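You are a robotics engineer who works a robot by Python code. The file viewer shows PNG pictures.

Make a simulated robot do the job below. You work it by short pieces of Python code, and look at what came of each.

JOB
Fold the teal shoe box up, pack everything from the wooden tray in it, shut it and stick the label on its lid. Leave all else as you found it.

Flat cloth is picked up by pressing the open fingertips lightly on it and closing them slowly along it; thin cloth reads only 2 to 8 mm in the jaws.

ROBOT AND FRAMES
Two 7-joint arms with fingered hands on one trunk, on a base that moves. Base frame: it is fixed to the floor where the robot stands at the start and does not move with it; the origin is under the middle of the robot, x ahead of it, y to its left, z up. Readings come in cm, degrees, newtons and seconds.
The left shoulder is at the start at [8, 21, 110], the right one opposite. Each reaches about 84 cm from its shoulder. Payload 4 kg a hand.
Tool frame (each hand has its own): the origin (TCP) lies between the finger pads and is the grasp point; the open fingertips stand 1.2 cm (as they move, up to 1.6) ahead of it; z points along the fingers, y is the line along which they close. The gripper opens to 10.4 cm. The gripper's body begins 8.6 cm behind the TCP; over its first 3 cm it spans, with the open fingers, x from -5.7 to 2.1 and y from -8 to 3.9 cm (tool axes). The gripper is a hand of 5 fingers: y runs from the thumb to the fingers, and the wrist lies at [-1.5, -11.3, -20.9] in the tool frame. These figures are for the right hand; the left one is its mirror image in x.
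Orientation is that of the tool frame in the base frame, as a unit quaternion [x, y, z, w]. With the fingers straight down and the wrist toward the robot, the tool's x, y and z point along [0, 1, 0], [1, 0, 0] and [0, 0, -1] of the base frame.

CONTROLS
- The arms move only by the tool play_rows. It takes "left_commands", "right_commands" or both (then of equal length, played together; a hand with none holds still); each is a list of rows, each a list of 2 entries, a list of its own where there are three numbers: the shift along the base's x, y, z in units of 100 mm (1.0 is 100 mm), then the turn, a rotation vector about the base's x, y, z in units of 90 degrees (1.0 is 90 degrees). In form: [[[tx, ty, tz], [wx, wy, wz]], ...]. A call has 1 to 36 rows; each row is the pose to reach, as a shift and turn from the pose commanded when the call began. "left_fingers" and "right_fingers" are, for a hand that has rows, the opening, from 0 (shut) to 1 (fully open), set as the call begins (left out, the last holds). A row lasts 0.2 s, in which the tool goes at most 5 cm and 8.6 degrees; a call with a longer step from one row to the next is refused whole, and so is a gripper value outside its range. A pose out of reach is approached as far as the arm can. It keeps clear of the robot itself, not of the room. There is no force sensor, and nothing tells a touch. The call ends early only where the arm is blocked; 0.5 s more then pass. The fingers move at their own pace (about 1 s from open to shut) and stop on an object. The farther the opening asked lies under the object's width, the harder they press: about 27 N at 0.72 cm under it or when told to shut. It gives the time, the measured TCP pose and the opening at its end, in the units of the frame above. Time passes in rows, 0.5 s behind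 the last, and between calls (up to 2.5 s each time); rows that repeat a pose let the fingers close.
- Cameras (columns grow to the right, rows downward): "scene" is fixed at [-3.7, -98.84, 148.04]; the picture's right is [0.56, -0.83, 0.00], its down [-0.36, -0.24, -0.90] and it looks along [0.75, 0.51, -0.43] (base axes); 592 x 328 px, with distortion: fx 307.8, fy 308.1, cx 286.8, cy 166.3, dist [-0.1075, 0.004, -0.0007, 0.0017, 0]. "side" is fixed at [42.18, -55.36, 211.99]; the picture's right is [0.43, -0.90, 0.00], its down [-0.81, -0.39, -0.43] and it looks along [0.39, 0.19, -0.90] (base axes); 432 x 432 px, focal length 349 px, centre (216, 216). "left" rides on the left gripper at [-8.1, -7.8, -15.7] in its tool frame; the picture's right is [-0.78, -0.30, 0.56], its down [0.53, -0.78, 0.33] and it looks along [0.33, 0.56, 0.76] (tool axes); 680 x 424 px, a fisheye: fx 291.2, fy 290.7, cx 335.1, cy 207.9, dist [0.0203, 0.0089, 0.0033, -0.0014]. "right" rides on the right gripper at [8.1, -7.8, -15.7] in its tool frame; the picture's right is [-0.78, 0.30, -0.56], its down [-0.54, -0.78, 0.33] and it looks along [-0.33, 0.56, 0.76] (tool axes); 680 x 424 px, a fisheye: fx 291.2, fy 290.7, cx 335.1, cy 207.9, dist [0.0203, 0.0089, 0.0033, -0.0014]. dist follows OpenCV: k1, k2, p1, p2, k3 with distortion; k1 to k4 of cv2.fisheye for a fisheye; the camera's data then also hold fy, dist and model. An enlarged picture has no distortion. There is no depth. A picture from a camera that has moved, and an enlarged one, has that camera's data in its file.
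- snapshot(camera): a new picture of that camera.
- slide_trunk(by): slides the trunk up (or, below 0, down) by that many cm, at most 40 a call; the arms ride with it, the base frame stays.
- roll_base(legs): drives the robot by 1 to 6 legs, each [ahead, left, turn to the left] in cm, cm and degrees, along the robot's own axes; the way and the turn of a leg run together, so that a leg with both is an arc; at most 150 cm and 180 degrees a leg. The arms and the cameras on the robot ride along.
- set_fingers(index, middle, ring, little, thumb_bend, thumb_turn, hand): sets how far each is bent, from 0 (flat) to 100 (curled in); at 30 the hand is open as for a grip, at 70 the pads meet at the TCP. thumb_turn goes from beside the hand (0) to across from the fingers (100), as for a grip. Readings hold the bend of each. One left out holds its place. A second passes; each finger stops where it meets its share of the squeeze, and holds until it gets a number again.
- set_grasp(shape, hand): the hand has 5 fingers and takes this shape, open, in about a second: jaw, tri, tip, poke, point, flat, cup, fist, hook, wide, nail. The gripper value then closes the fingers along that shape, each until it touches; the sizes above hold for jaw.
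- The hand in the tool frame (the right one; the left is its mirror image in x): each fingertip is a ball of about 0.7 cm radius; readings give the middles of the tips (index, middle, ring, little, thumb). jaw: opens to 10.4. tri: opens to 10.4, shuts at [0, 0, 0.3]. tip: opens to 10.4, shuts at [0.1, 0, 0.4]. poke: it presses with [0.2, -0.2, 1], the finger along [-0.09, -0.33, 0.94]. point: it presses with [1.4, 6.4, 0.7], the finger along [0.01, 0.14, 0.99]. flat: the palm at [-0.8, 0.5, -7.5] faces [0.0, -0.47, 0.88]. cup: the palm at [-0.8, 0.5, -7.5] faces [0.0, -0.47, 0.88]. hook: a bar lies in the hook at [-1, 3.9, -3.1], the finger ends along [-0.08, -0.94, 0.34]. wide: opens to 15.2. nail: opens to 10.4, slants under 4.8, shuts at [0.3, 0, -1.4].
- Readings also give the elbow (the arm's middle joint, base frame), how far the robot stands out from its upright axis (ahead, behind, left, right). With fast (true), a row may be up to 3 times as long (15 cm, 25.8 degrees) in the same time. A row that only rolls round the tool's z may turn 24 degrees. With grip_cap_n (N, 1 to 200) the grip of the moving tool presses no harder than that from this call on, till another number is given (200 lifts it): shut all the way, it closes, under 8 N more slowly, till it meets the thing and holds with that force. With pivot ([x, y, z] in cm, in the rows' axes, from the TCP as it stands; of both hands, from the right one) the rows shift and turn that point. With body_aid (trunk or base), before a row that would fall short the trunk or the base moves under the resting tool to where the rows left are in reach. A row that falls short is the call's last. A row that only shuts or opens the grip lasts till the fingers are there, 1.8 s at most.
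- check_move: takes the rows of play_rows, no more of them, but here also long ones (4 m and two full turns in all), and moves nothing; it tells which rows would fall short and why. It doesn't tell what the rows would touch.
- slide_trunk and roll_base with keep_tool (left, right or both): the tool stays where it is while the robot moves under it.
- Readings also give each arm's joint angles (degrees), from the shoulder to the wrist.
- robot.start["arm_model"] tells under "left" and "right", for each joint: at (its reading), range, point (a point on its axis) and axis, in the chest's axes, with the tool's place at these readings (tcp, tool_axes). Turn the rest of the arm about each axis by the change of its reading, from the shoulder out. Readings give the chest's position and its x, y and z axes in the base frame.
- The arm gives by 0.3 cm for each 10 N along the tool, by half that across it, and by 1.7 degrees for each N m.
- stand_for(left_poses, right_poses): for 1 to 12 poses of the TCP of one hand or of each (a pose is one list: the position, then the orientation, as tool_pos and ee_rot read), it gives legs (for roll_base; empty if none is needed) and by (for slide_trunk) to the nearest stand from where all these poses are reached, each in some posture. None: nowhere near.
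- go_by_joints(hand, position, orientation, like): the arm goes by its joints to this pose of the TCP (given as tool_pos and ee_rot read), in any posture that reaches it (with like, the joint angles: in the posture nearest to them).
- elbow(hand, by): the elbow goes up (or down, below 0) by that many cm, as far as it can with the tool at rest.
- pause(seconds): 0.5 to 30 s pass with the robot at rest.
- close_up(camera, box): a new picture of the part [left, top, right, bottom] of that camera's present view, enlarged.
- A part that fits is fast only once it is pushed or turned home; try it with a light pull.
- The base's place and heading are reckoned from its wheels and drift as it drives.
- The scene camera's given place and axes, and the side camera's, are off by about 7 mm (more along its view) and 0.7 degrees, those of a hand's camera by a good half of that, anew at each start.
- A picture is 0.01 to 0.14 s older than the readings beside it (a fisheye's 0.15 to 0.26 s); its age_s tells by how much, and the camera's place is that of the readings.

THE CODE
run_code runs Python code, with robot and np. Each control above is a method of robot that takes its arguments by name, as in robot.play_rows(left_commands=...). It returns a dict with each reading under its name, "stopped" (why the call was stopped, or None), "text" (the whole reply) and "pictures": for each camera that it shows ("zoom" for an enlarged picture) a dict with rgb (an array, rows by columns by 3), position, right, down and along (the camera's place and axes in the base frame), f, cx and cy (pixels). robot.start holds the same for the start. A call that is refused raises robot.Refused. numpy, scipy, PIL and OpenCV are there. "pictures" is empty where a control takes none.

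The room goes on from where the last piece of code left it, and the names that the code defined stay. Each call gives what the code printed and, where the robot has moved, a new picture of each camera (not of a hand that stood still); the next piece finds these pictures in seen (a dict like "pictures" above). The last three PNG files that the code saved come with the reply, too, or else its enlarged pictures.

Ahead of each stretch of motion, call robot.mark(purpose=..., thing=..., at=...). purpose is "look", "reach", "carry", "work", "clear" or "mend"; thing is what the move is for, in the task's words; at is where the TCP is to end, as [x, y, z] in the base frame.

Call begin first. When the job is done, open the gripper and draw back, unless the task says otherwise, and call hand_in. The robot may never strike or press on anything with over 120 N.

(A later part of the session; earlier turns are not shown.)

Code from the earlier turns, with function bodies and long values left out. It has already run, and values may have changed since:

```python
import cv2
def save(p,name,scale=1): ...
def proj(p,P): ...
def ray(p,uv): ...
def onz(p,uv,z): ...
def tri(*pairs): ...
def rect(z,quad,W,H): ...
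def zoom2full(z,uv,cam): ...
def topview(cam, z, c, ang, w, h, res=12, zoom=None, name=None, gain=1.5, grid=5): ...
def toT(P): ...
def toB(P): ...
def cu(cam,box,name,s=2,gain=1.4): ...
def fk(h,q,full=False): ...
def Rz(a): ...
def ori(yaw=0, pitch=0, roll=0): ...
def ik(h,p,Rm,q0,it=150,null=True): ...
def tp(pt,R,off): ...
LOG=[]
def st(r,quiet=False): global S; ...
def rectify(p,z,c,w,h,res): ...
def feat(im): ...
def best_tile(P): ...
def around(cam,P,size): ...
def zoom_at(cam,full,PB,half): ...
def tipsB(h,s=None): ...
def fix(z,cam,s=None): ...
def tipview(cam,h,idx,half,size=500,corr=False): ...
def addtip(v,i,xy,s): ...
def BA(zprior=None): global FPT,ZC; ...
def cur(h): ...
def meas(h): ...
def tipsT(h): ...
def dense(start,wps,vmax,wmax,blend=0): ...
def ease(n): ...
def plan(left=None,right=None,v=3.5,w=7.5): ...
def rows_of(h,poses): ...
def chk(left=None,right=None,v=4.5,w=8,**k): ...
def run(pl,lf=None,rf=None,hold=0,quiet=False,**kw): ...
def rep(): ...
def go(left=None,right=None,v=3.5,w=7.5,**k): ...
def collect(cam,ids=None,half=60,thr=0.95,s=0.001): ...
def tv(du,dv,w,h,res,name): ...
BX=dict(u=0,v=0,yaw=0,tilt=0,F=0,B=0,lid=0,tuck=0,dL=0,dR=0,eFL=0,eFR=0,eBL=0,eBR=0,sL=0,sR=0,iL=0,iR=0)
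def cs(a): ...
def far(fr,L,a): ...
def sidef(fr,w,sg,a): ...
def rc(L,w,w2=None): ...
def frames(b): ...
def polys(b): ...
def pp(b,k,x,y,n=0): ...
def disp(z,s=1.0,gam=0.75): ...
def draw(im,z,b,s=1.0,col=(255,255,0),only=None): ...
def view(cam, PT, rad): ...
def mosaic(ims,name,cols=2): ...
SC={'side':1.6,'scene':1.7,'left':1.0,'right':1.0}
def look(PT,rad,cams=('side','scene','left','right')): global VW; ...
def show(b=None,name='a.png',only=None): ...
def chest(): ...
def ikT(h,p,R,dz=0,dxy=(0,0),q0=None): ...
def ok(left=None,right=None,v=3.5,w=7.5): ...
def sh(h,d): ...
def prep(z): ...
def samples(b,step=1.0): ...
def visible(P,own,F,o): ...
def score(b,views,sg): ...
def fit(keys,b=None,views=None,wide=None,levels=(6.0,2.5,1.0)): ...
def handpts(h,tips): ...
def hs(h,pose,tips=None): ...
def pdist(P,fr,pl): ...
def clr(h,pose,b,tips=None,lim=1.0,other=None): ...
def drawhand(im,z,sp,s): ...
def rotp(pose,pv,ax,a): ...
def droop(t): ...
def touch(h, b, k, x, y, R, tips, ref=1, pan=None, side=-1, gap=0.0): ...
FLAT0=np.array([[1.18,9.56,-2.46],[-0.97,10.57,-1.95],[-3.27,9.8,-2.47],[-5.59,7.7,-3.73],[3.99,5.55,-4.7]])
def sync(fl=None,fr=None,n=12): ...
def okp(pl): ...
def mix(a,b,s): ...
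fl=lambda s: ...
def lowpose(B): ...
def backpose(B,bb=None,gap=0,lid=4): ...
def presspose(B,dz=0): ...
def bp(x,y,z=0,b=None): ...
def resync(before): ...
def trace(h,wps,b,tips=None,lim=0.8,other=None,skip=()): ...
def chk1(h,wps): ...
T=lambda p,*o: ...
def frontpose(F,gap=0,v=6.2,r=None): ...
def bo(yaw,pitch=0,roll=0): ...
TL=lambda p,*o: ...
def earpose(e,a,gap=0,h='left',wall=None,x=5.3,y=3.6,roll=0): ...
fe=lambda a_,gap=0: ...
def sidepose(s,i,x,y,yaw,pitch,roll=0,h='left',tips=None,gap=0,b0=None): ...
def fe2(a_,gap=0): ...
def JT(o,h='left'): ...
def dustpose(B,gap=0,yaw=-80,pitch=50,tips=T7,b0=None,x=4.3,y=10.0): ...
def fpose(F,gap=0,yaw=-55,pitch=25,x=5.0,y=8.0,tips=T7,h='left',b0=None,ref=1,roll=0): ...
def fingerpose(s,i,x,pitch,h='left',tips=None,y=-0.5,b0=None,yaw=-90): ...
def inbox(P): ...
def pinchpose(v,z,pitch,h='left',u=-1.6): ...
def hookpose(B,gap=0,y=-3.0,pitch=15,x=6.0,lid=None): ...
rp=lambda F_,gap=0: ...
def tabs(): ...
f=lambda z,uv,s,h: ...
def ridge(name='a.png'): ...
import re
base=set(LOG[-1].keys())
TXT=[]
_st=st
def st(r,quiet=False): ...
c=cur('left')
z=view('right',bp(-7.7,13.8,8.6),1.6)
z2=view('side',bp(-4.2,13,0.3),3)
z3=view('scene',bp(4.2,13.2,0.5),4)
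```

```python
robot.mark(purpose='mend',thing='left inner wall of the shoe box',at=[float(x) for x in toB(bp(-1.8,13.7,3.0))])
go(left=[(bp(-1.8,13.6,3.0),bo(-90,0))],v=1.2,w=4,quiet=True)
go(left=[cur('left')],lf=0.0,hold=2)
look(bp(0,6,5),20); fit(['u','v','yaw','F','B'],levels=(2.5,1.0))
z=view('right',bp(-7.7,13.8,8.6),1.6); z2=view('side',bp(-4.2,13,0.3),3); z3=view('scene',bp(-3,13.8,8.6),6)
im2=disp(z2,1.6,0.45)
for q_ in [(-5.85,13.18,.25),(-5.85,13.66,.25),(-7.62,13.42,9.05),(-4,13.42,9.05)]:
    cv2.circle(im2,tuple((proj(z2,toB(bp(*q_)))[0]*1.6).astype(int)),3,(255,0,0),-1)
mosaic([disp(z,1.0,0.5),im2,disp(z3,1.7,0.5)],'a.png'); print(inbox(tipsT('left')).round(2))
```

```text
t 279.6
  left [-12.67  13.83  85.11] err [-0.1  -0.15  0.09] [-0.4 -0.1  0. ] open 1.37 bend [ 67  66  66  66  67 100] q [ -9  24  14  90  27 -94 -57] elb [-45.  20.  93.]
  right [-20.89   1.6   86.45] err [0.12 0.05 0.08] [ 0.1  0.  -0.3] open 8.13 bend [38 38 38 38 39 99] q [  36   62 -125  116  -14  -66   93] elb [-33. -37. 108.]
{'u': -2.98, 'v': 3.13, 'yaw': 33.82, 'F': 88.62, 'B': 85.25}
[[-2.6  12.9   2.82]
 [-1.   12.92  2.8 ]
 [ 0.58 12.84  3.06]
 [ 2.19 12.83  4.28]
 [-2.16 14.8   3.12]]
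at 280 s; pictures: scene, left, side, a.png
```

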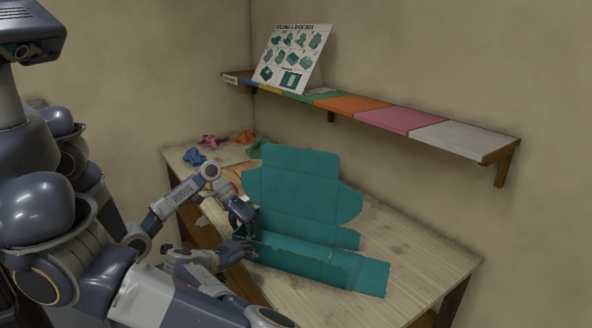

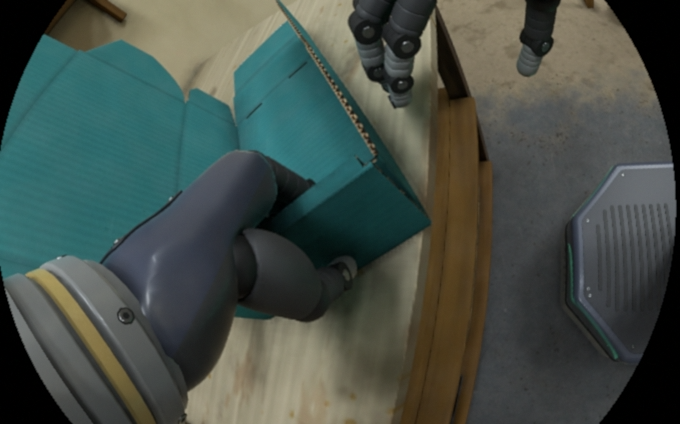

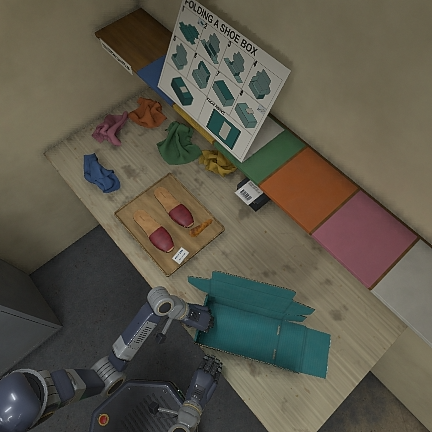

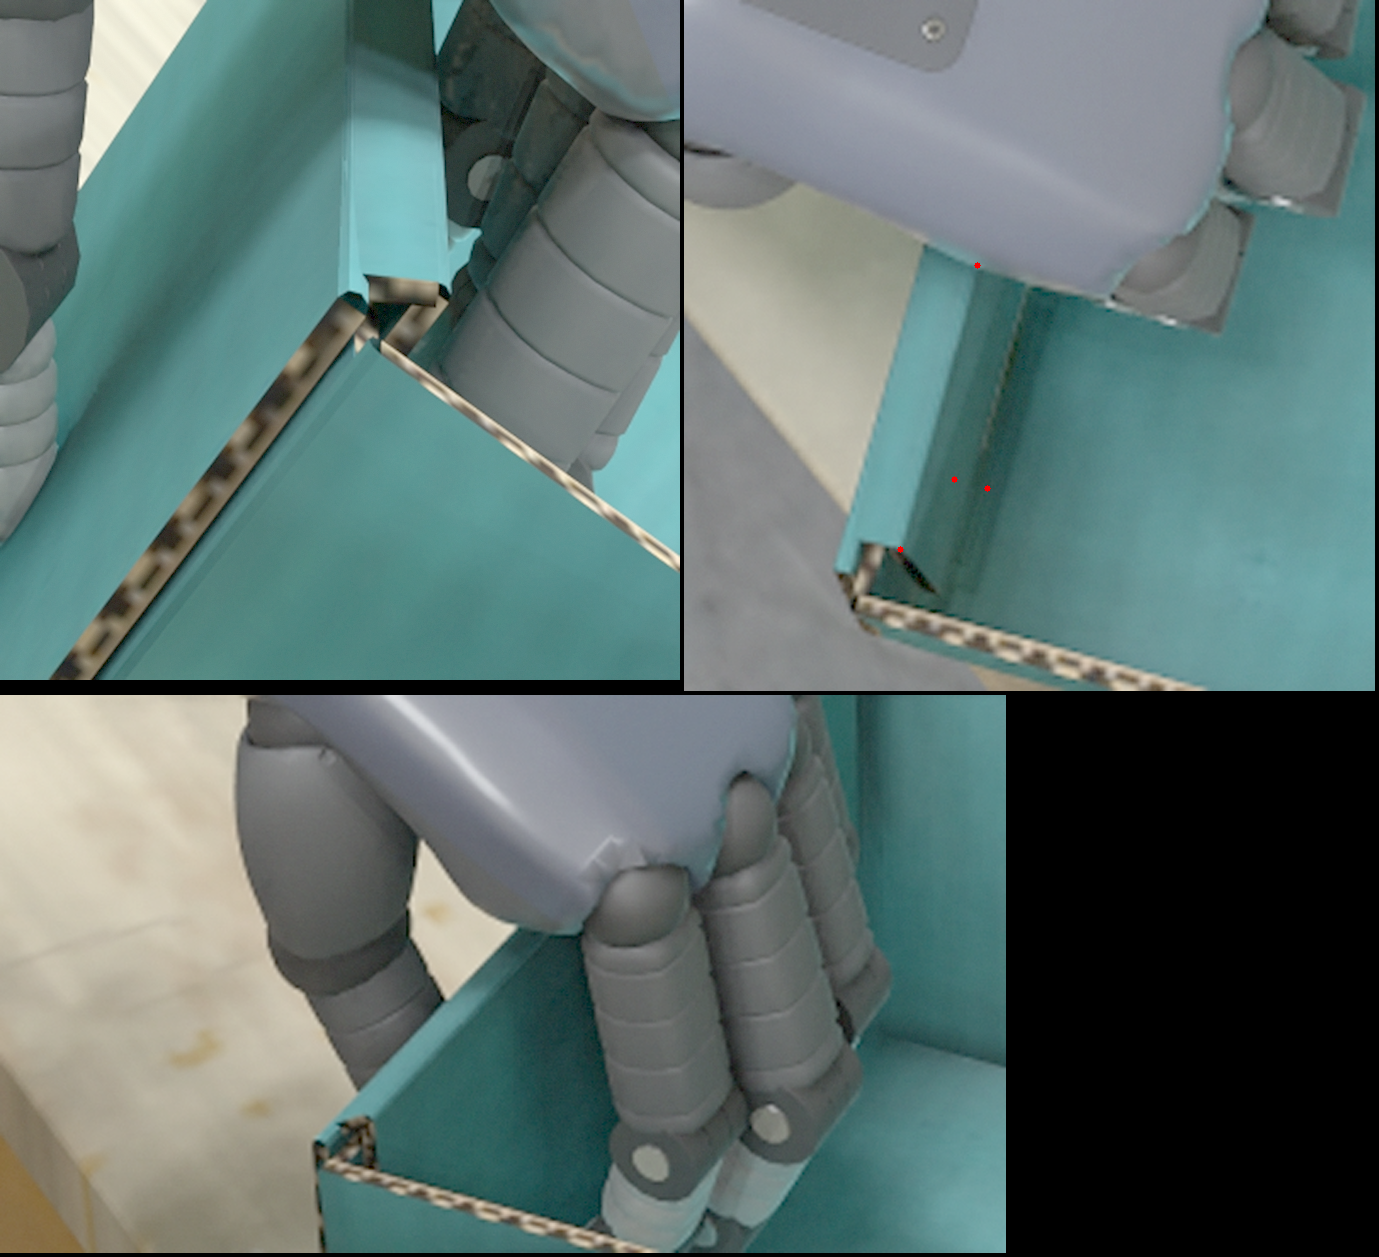

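```python
T8R=np.array(S['right_fingertips'])
pr=lambda dz_,v_=13.5: tp(bp(-6.55,v_,9.78+dz_),bo(-6,12),T8R[1])
W=[(cur('right')[0]+[-0.5,0,5.5],bo(-5,17)),pr(1.6),pr(0.5)]
othL=hs('left',meas('left'))
if trace('right',W,BX,T8R,1.0,othL) and ok(right=W):
    robot.mark(purpose='work',thing='top of the left side wall of the shoe box',at=[float(x) for x in toB(pr(0)[0])])
    go(right=W,v=2.5,w=6)
    print(inbox(tipsT('right')).round(2))
    ims=[disp(view(c_,bp(-6.5,13.6,9.3),r_),SC[c_],0.55) for c_,r_ in(('side',4),('scene',4),('left',3),('right',3))]; mosaic(ims,'a.png')
```

```text
r 7 / 10 HAND:indD-palm 2.1
   r 8 / 10 HAND:midD-palm 1.5
   r 9 / 10 sL:midT 1.0i, rL:midT 0.9o, iL:midT 0.9i, HAND:midD-palm 1.5
t 281.5
  left [-12.67  13.84  85.12] err [-0.1  -0.14  0.1 ] [-0.3  0.1  0. ] open 1.2 bend [ 67  67  67  68  68 100] q [ -9  24  14  90  27 -94 -56] elb [-45.  21.  93.]
  right [-20.68   9.43  91.86] err [ 0.05 -0.    0.15] [-0.2 -0.4 -0.1] open 8.13 bend [38 38 38 38 39 99] q [  14   72 -103  111   19  -74   83] elb [-27. -28. 112.]
[[ -6.39  15.17  10.45]
 [ -6.51  13.47  10.45]
 [ -6.69  11.82  11.03]
 [ -7.13  10.32  12.4 ]
 [-15.94  15.6    8.52]]
at 281 s; pictures: scene, right, side, a.png
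```

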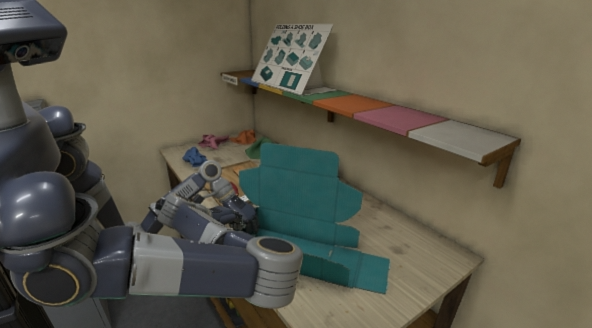

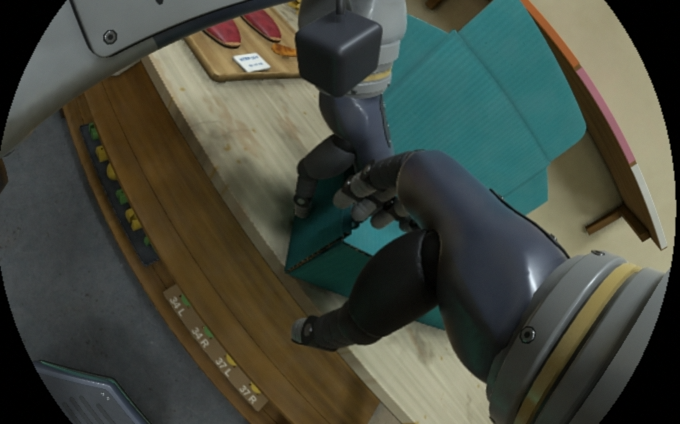

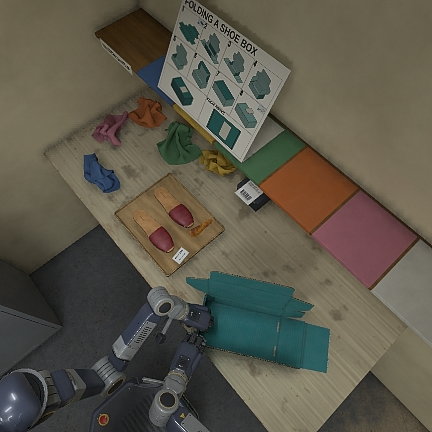

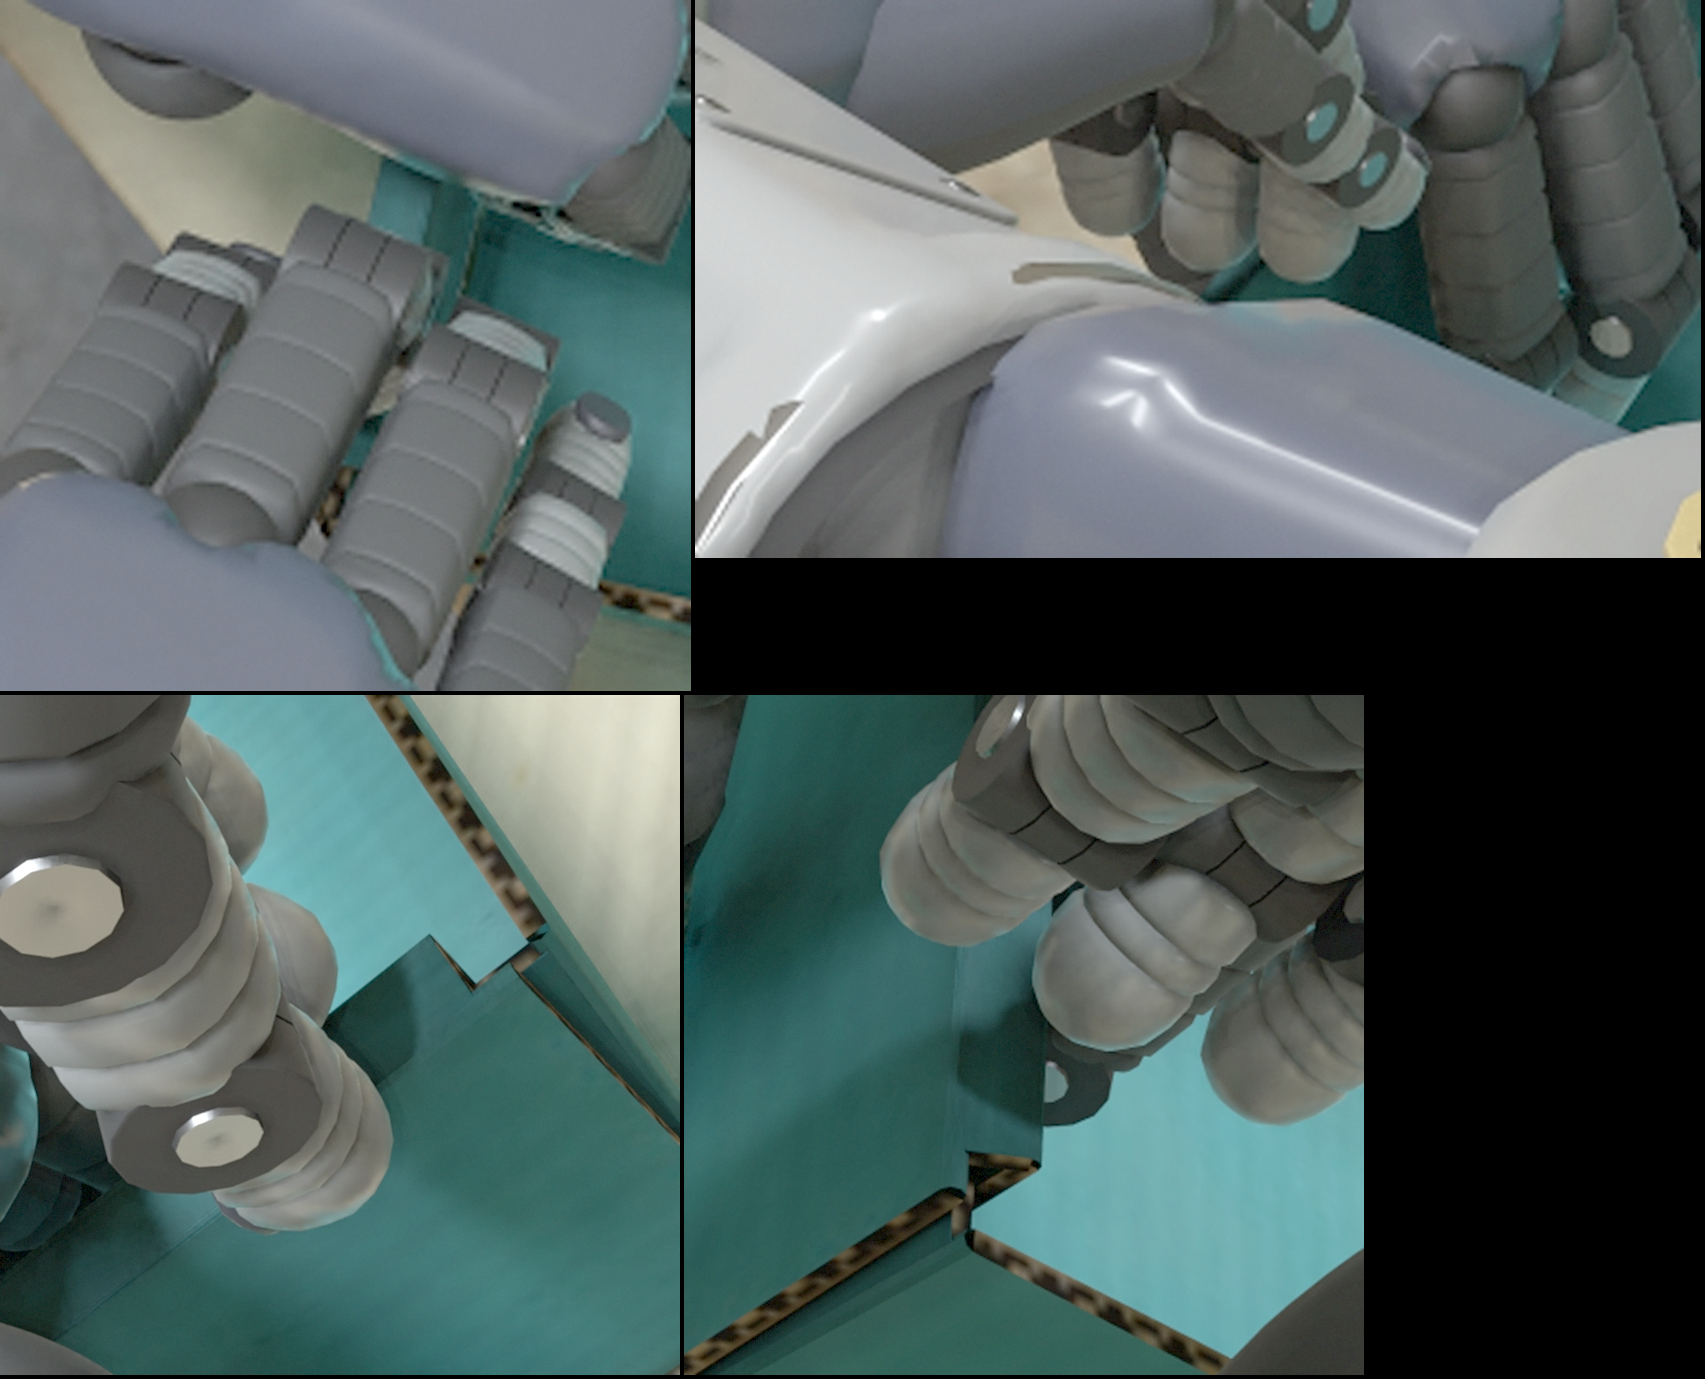

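```python
def ridge2(name='a.png'):
    ims=[disp(view(c_,P_,r_),SC[c_],0.55) for c_,P_,r_ in(('right',bp(-7.4,13.7,8.8),1.6),('left',bp(-7.4,13.7,8.8),1.8),('scene',bp(-6.5,13.6,9.3),4))]; mosaic(ims,name)
go(left=[sh('left',[0,0,-0.45])],right=[pr(-1.25)],v=0.35,w=3,hold=1)
print(inbox(tipsT('right')).round(2)); ridge2()
```

```text
t 283.1
  left [-12.62  13.68  84.82] err [-0.05 -0.3   0.25] [-0.5 -0.3  0. ] open 1.19 bend [ 67  67  67  68  68 100] q [ -8  24  15  89  27 -93 -57] elb [-45.  21.  93.]
  right [-20.73   9.39  90.92] err [-0.01 -0.05  0.96] [ 0.5 -1.8 -0. ] open 8.08 bend [38 38 38 38 39 99] q [  14   70 -105  110   15  -73   84] elb [-27. -28. 111.]
[[ -6.49  15.18   9.64]
 [ -6.52  13.49   9.8 ]
 [ -6.79  11.83  10.23]
 [ -7.27  10.34  11.59]
 [-15.98  15.58   7.45]]
at 283 s; pictures: scene, right, side, a.png
```

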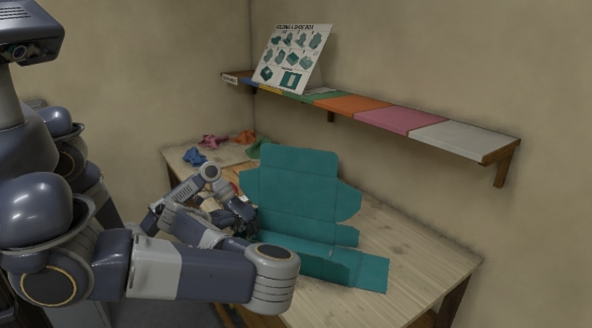

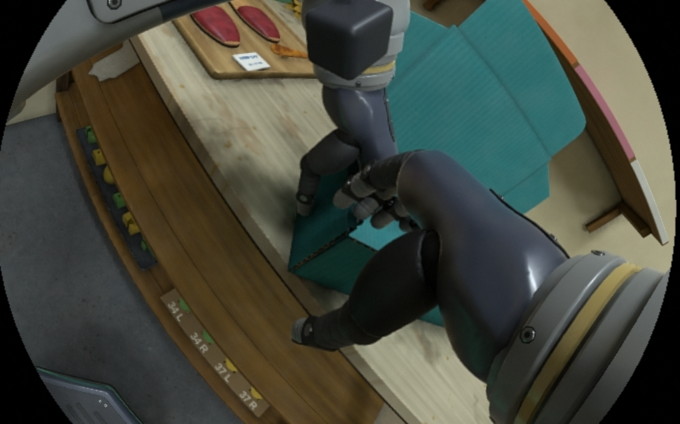

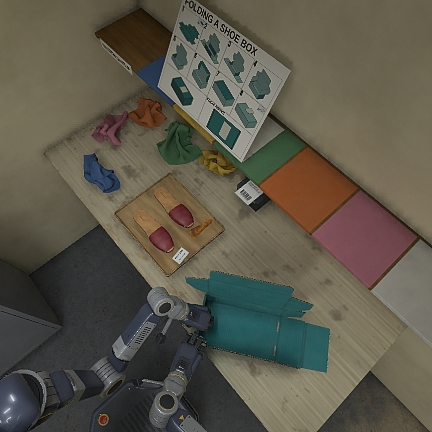

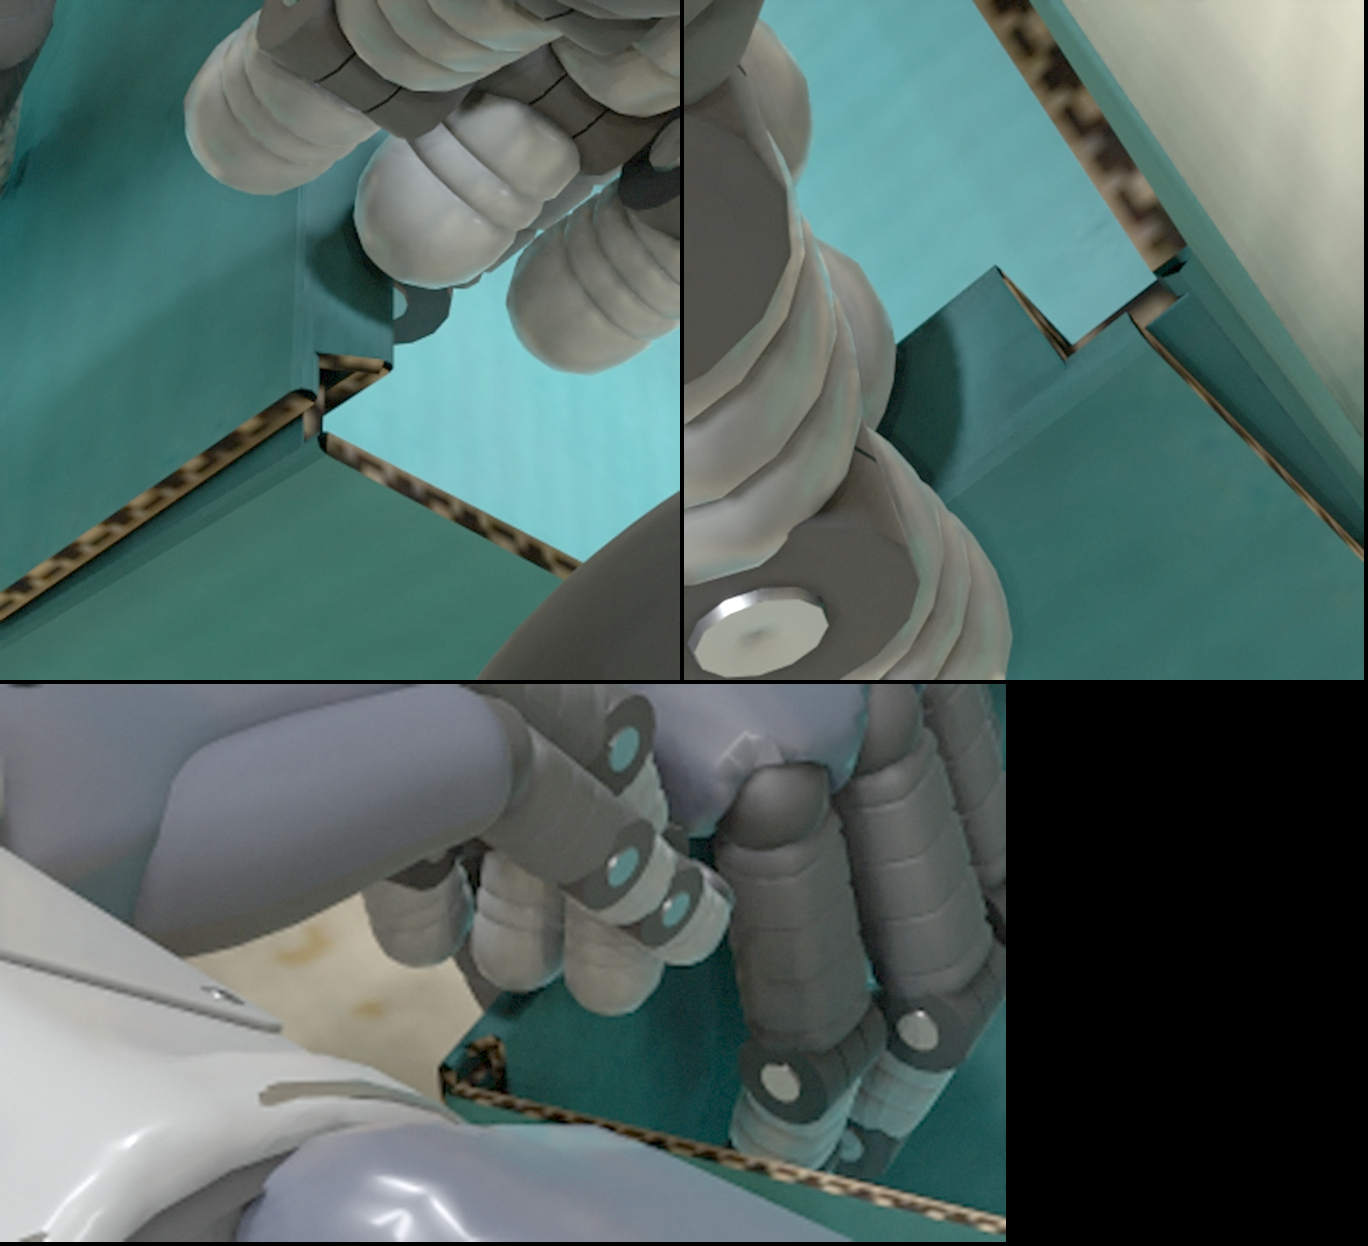

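```python
c=cur('left'); thumb=c[0]+c[1].apply([0,-0.9,0.2]); Xb=Rz(BX['yaw']).apply([1,0,0])
p1=rotp(c,thumb,Xb,5); p1=(p1[0]+[0,0,-0.15],p1[1])
go(left=[p1],v=0.3,w=2,lf=0.0,grip_cap_n=8,hold=2)
print(inbox(tipsT('right')).round(2)[:2])
go(right=[pr(-1.9)],v=0.3,w=3,hold=2)
print(inbox(tipsT('right')).round(2)[:2]); ridge2()
```

```text
t 284.7
  left [-12.51  13.61  84.72] err [ 0.05 -0.35  0.38] [-0.5 -0.2  0.1] open 1.27 bend [ 68  68  67  68  66 100] q [ -9  26  12  88  23 -95 -55] elb [-43.  20.  93.]
  right [-20.62   9.51  90.91] err [0.1  0.08 0.95] [ 0.6 -2.  -0.3] open 8.13 bend [38 38 38 38 39 99] q [  14   70 -105  110   14  -73   84] elb [-27. -28. 111.]
[[-6.33 15.2   9.65]
 [-6.49 13.42  9.67]]
t 286.0
  left [-12.53  13.59  84.73] err [ 0.03 -0.37  0.39] [-0.4 -0.3  0.1] open 1.19 bend [ 67  67  67  68  67 100] q [ -9  26  12  87  22 -95 -55] elb [-43.  20.  93.]
  right [-20.72   9.39  90.64] err [ 0.   -0.04  1.33] [ 1.  -2.9 -0.2] open 8.14 bend [38 38 38 38 39 99] q [  14   70 -107  110   12  -72   86] elb [-27. -28. 111.]
[[-6.49 15.16  9.46]
 [-6.49 13.45  9.61]]
at 286 s; pictures: scene, left, side, a.png
```

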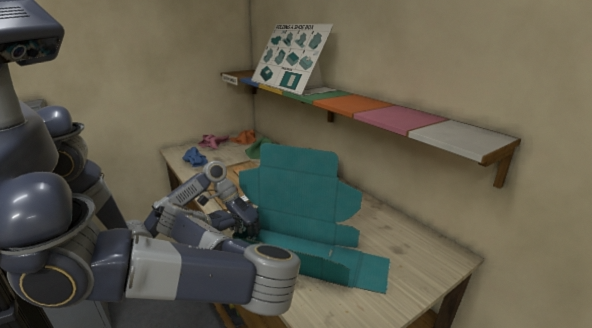

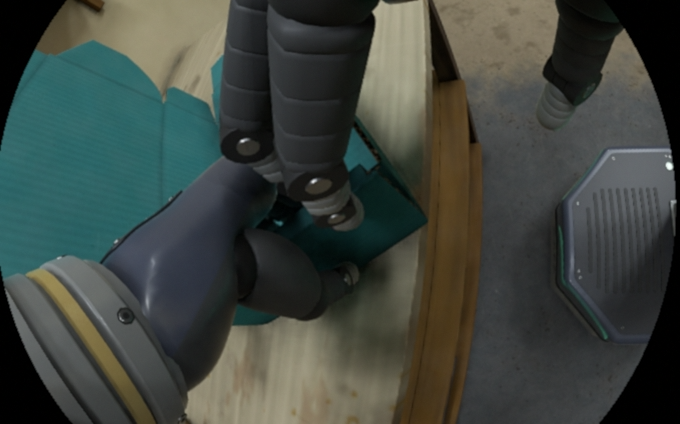

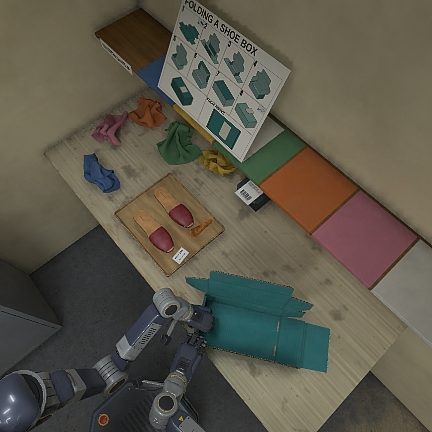

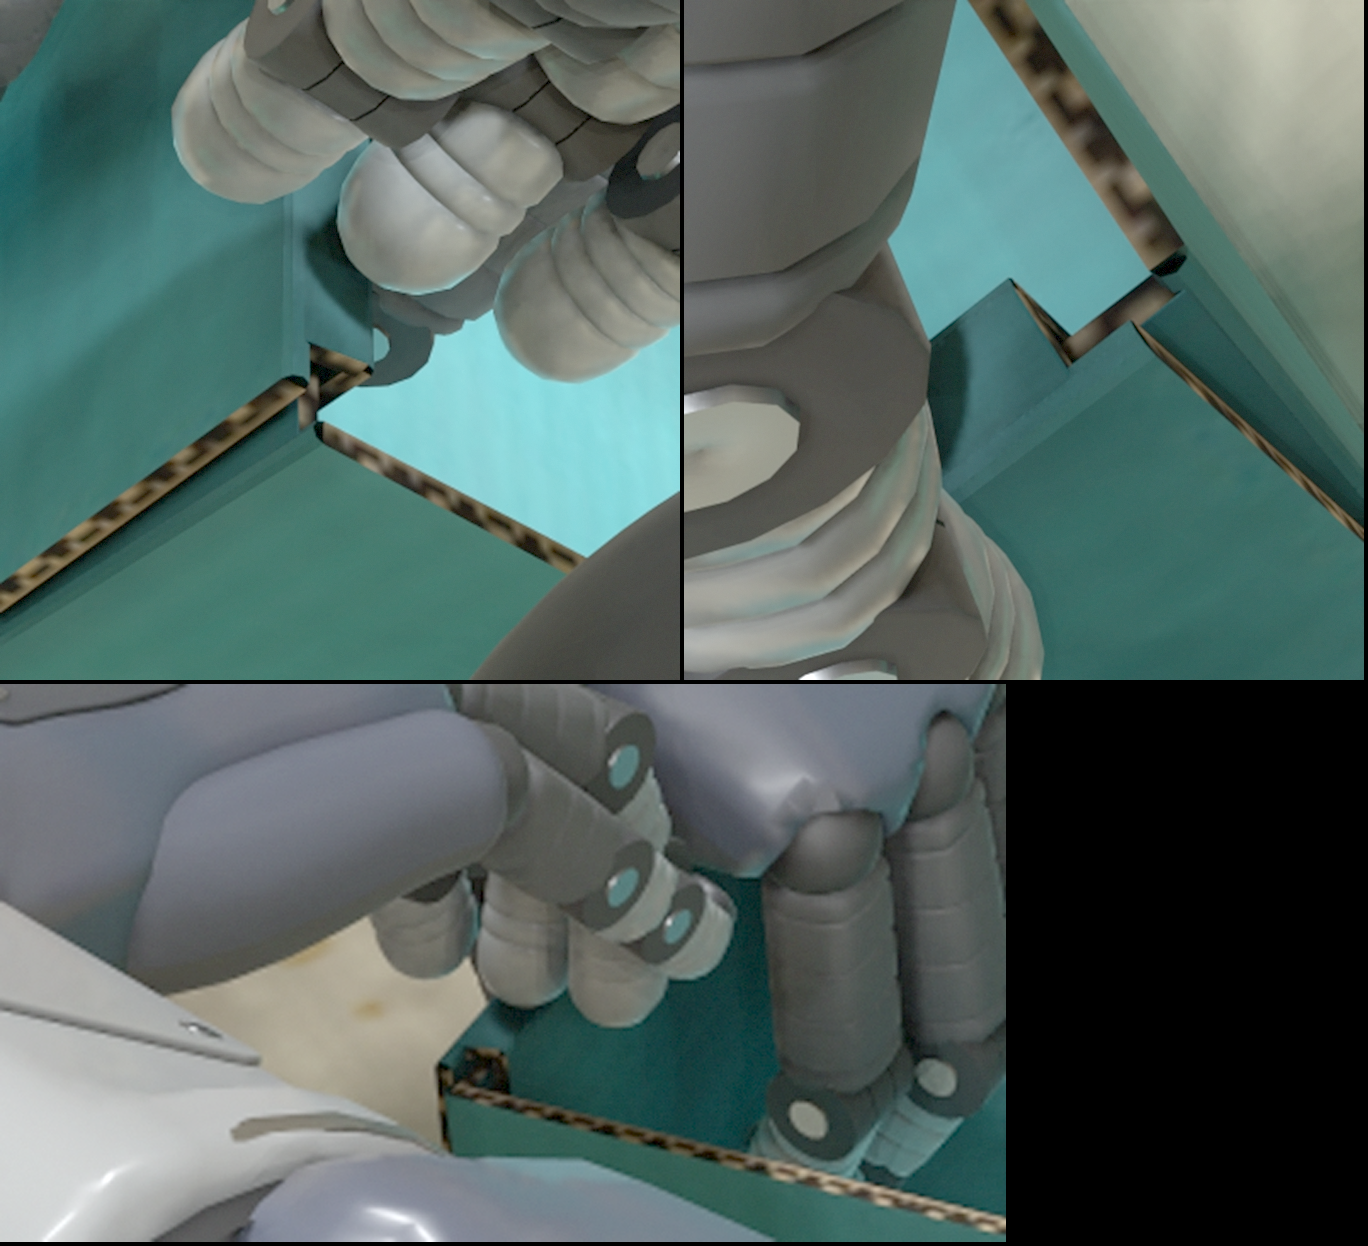

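```python
go(right=[pr(-2.3)],v=0.3,w=3,hold=1)
print(inbox(tipsT('right')).round(2)[:2]); ridge2('b.png')
robot.mark(purpose='clear',thing='left side wall of the shoe box',at=[float(x) for x in toB(pr(2)[0])])
W=[pr(1.0),(pr(3.0)[0]+Rz(BX['yaw']).apply([-2.5,-9,0]),bo(-8,10))]
go(right=W,left=[(bp(-2.1,13.75,3.3),bo(-90,0))],v=2.5,w=5,lf=0.24,grip_cap_n=200)
look(bp(0,6,5),20); fit(['u','v','yaw','F','B'],levels=(2.5,1.0))
z=view('right',bp(-7.7,13.8,8.6),2.5); z2=view('side',bp(-4.2,13,0.3),3); z3=view('left',bp(-7.4,13.7,8.8),2.5)
im2=disp(z2,1.6,0.45)
for q_ in [(-5.85,13.18,.25),(-5.85,13.66,.25)]:
    cv2.circle(im2,tuple((proj(z2,toB(bp(*q_)))[0]*1.6).astype(int)),3,(255,0,0),-1)
mosaic([disp(z,1.0,0.5),im2,disp(z3,1.0,0.5)],'a.png'); print(inbox(tipsT('left')).round(2))
```

```text
t 286.9
  left [-12.61  13.75  84.6 ] err [-0.05 -0.21  0.26] [-0.3 -0.2  0.1] open 1.24 bend [ 67  67  67  68  67 100] q [ -9  26  13  87  22 -95 -55] elb [-43.  20.  93.]
  right [-20.44   9.38  90.58] err [ 0.29 -0.05  1.67] [ 1.5 -3.4 -0.3] open 8.14 bend [38 38 38 38 39 99] q [  14   69 -107  110   11  -72   86] elb [-27. -28. 111.]
[[-6.27 14.99  9.45]
 [-6.36 13.32  9.46]]
t 289.2
  left [-12.54  13.28  85.48] err [-0.15 -0.11  0.16] [-0.2  0.  -0.2] open 2.44 bend [ 61  61  61  60  61 100] q [ -9  24  14  90  26 -94 -55] elb [-44.  20.  93.]
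  right [-17.81   0.36  94.27] err [-0.02 -0.21  0.06] [-0.1 -0.   0.1] open 8.11 bend [38 38 38 38 39 99] q [  33   79 -103  118   29  -65   74] elb [-30. -37. 116.]
{'u': -2.61, 'v': 3.69, 'yaw': 35.97, 'F': 88.0, 'B': 85.88}
[[-3.02 11.76  3.07]
 [-1.43 11.66  3.05]
 [ 0.26 11.4   3.47]
 [ 1.78 11.3   4.85]
 [-2.34 15.53  3.16]]
at 289 s; pictures: scene, right, left, side, b.png, a.png
```

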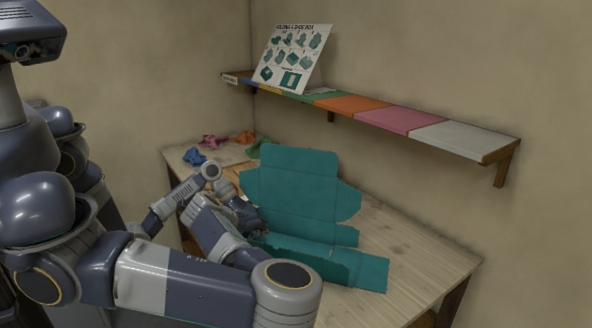

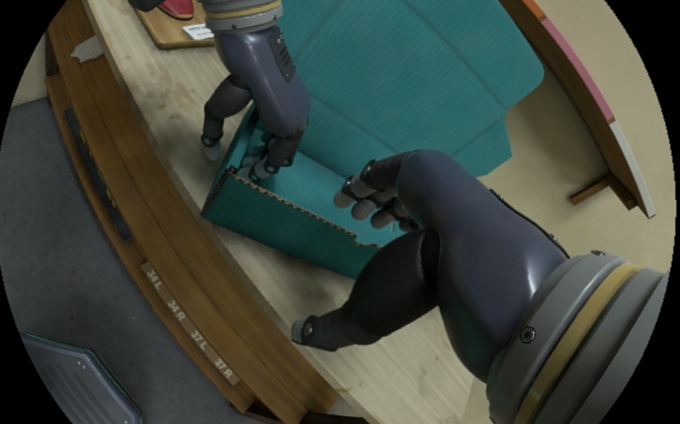

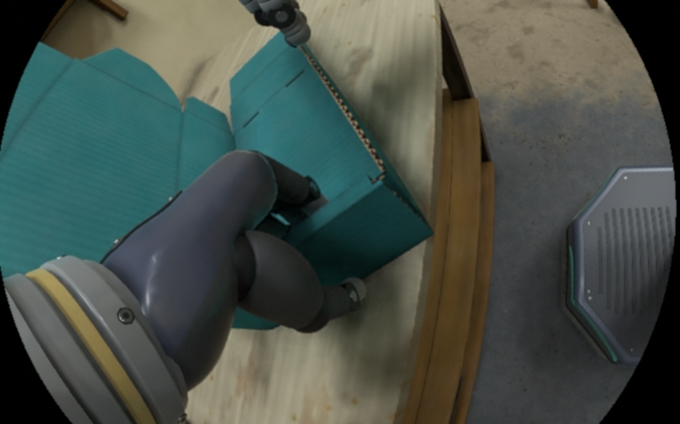

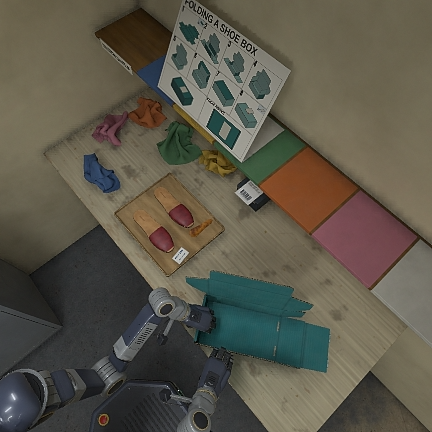

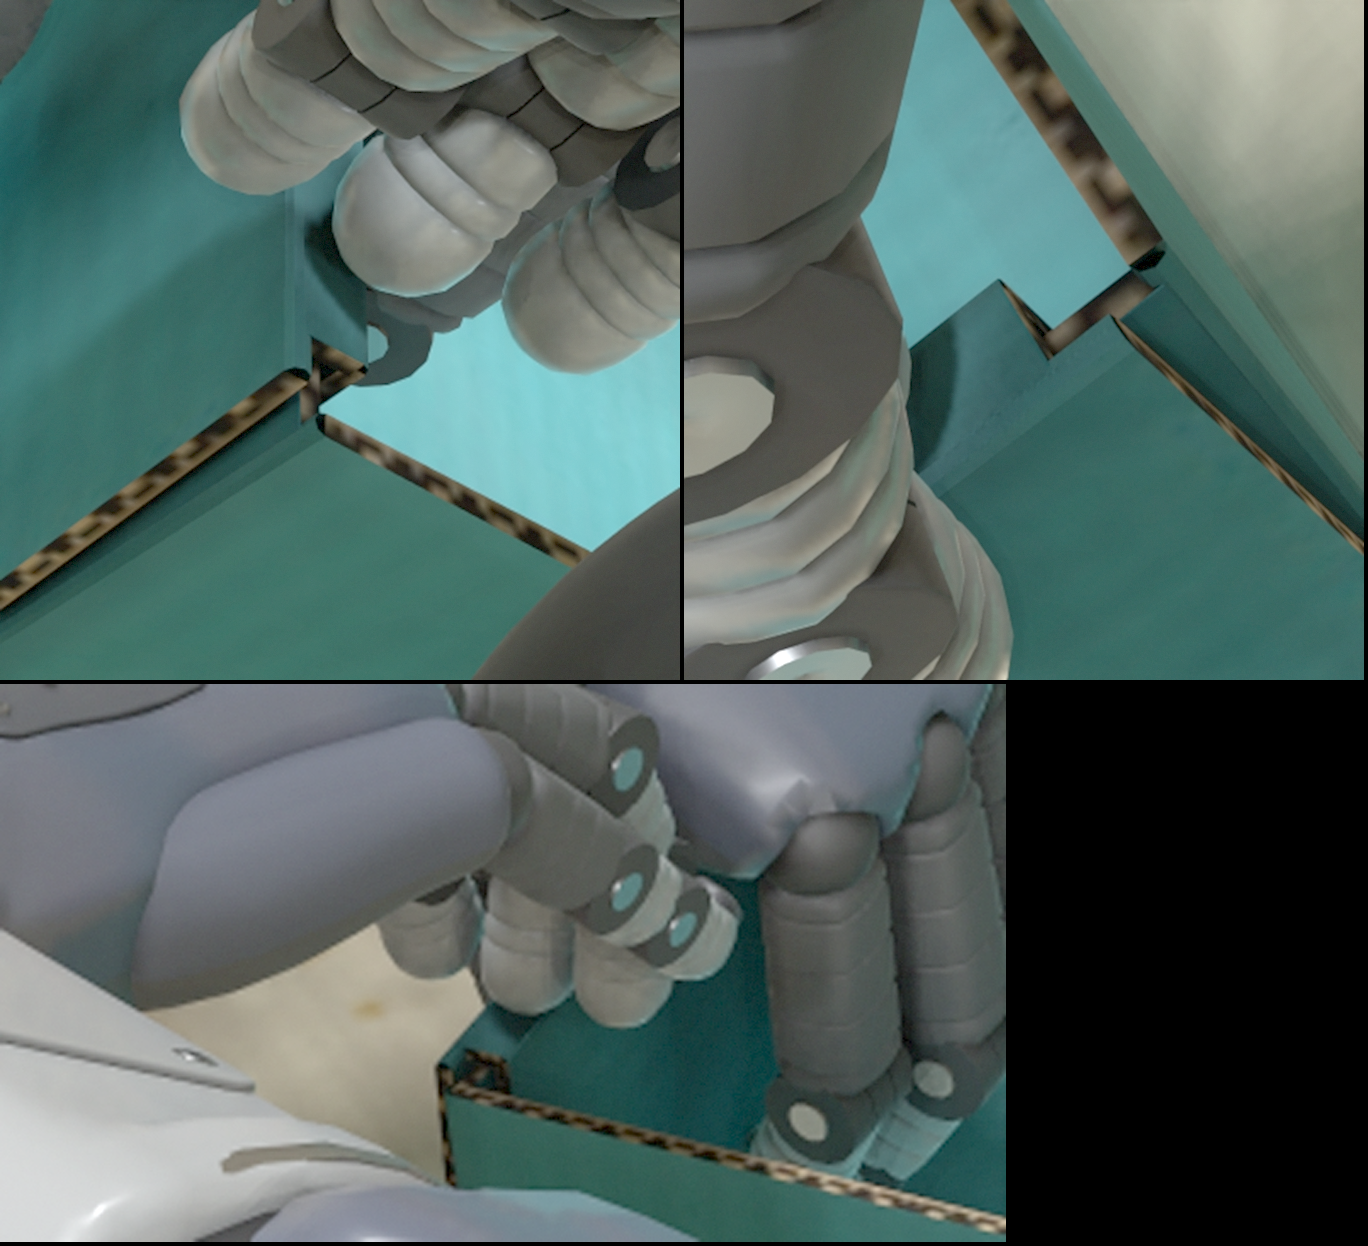

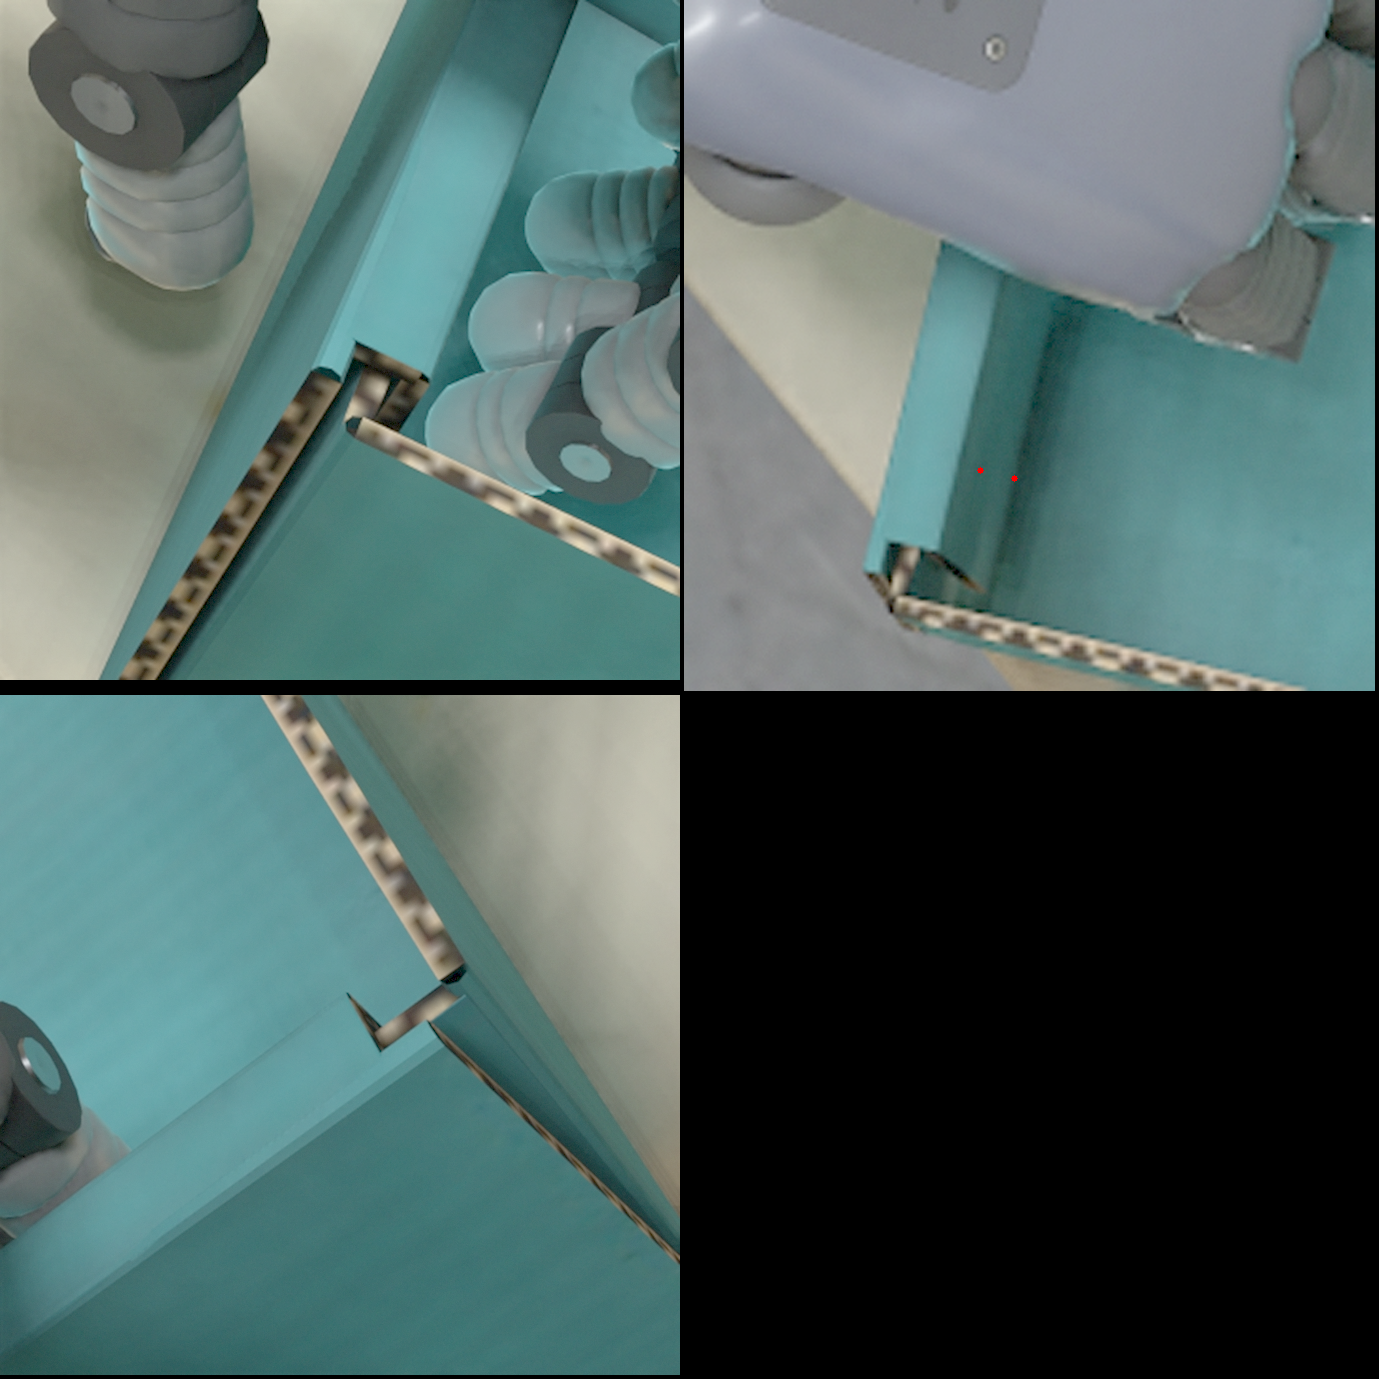

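```python
BX.update(sL=90,iL=180,eFL=90,eBL=90)
def boxmix(b0,b1,s): return {**b0,**{k:b0[k]*(1-s)+b1[k]*s for k in('u','v','yaw')}}
def inb(b,P,o): return (bp(*P,b=b),ori(b['yaw']+o[0],*o[1:]))
BT={**BX,'u':-4.45,'v':-1.0,'yaw':-29.4}
for roll in (15,22,30):
    G=lambda s: inb(boxmix(BX,BT,s),(-2.4,13.75,4.6),(-90,0,roll))
    q0=None
    for s in (0,.5,1):
        q,e1,mg,pts=ikT('left',*G(s),q0=q0); q0=q; print(roll,s,round(e1,2),round(mg,1),np.round(q))
    print(clr('left',G(0),BX,JT(0.08),1.5))
    print(chk1('left',[G(s) for s in np.linspace(0,1,6)]))
# right hand's start for the back ear, mirrored
sv=dict(BX); BX.update(BT)
(pe,nm),b=earpose('eBR',-9.5,1.5,h='right'); print(pe[0],nm,clr('right',pe,b,FLAT0,2),ikT('right',*pe)[:3])
BX.update(sv)
```

```text
15 0 0.0 32.1 [ -5.  16.   0. 102.  19. -83. -52.]
15 0.5 0.0 36.3 [ 33.  44. -50.  75.  64. -79. -75.]
15 1 0.0 18.9 [   9.   70.  -51.   21.   86.  -88. -121.]
eFL:indT 0.3i, eBL:ringT 0.5i, sL:thT -0.1o, rL:litD 0.9i, iL:indT -0.1o
every row is in reach
22 0 0.0 37.8 [-11.  12.   4. 105.  13. -77. -53.]
22 0.5 0.0 34.9 [ 29.  35. -37.  81.  53. -80. -82.]
22 1 0.0 31.0 [  16.   65.  -53.   33.   88.  -83. -121.]
eFL:indT 0.3i, eBL:ringT 0.5i, sL:thT -0.1o, rL:litD 0.7i, iL:indT -0.1o
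every row is in reach
30 0 0.0 39.1 [-16.   7.   5. 108.   7. -70. -54.]
30 0.5 0.0 36.1 [ 21.  26. -23.  87.  45. -79. -91.]
30 1 0.0 35.9 [  21.   59.  -51.   42.   87.  -79. -124.]
F:palm 1.2i, eFL:indT 0.3i, eBL:ringT 0.6i, sL:thT -0.1o, rL:litT 0.5i, iL:indT -0.1o
every row is in reach
[ -5.4  -33.12  82.29] indD eBR:indD 1.5o (array([ 46.24,  67.92, -83.16,  29.49, -62.74,  78.37,  79.18]), np.float64(2.3566036520288945e-14), np.float64(27.486598423463892))
at 289 s; pictures: scene, side
```

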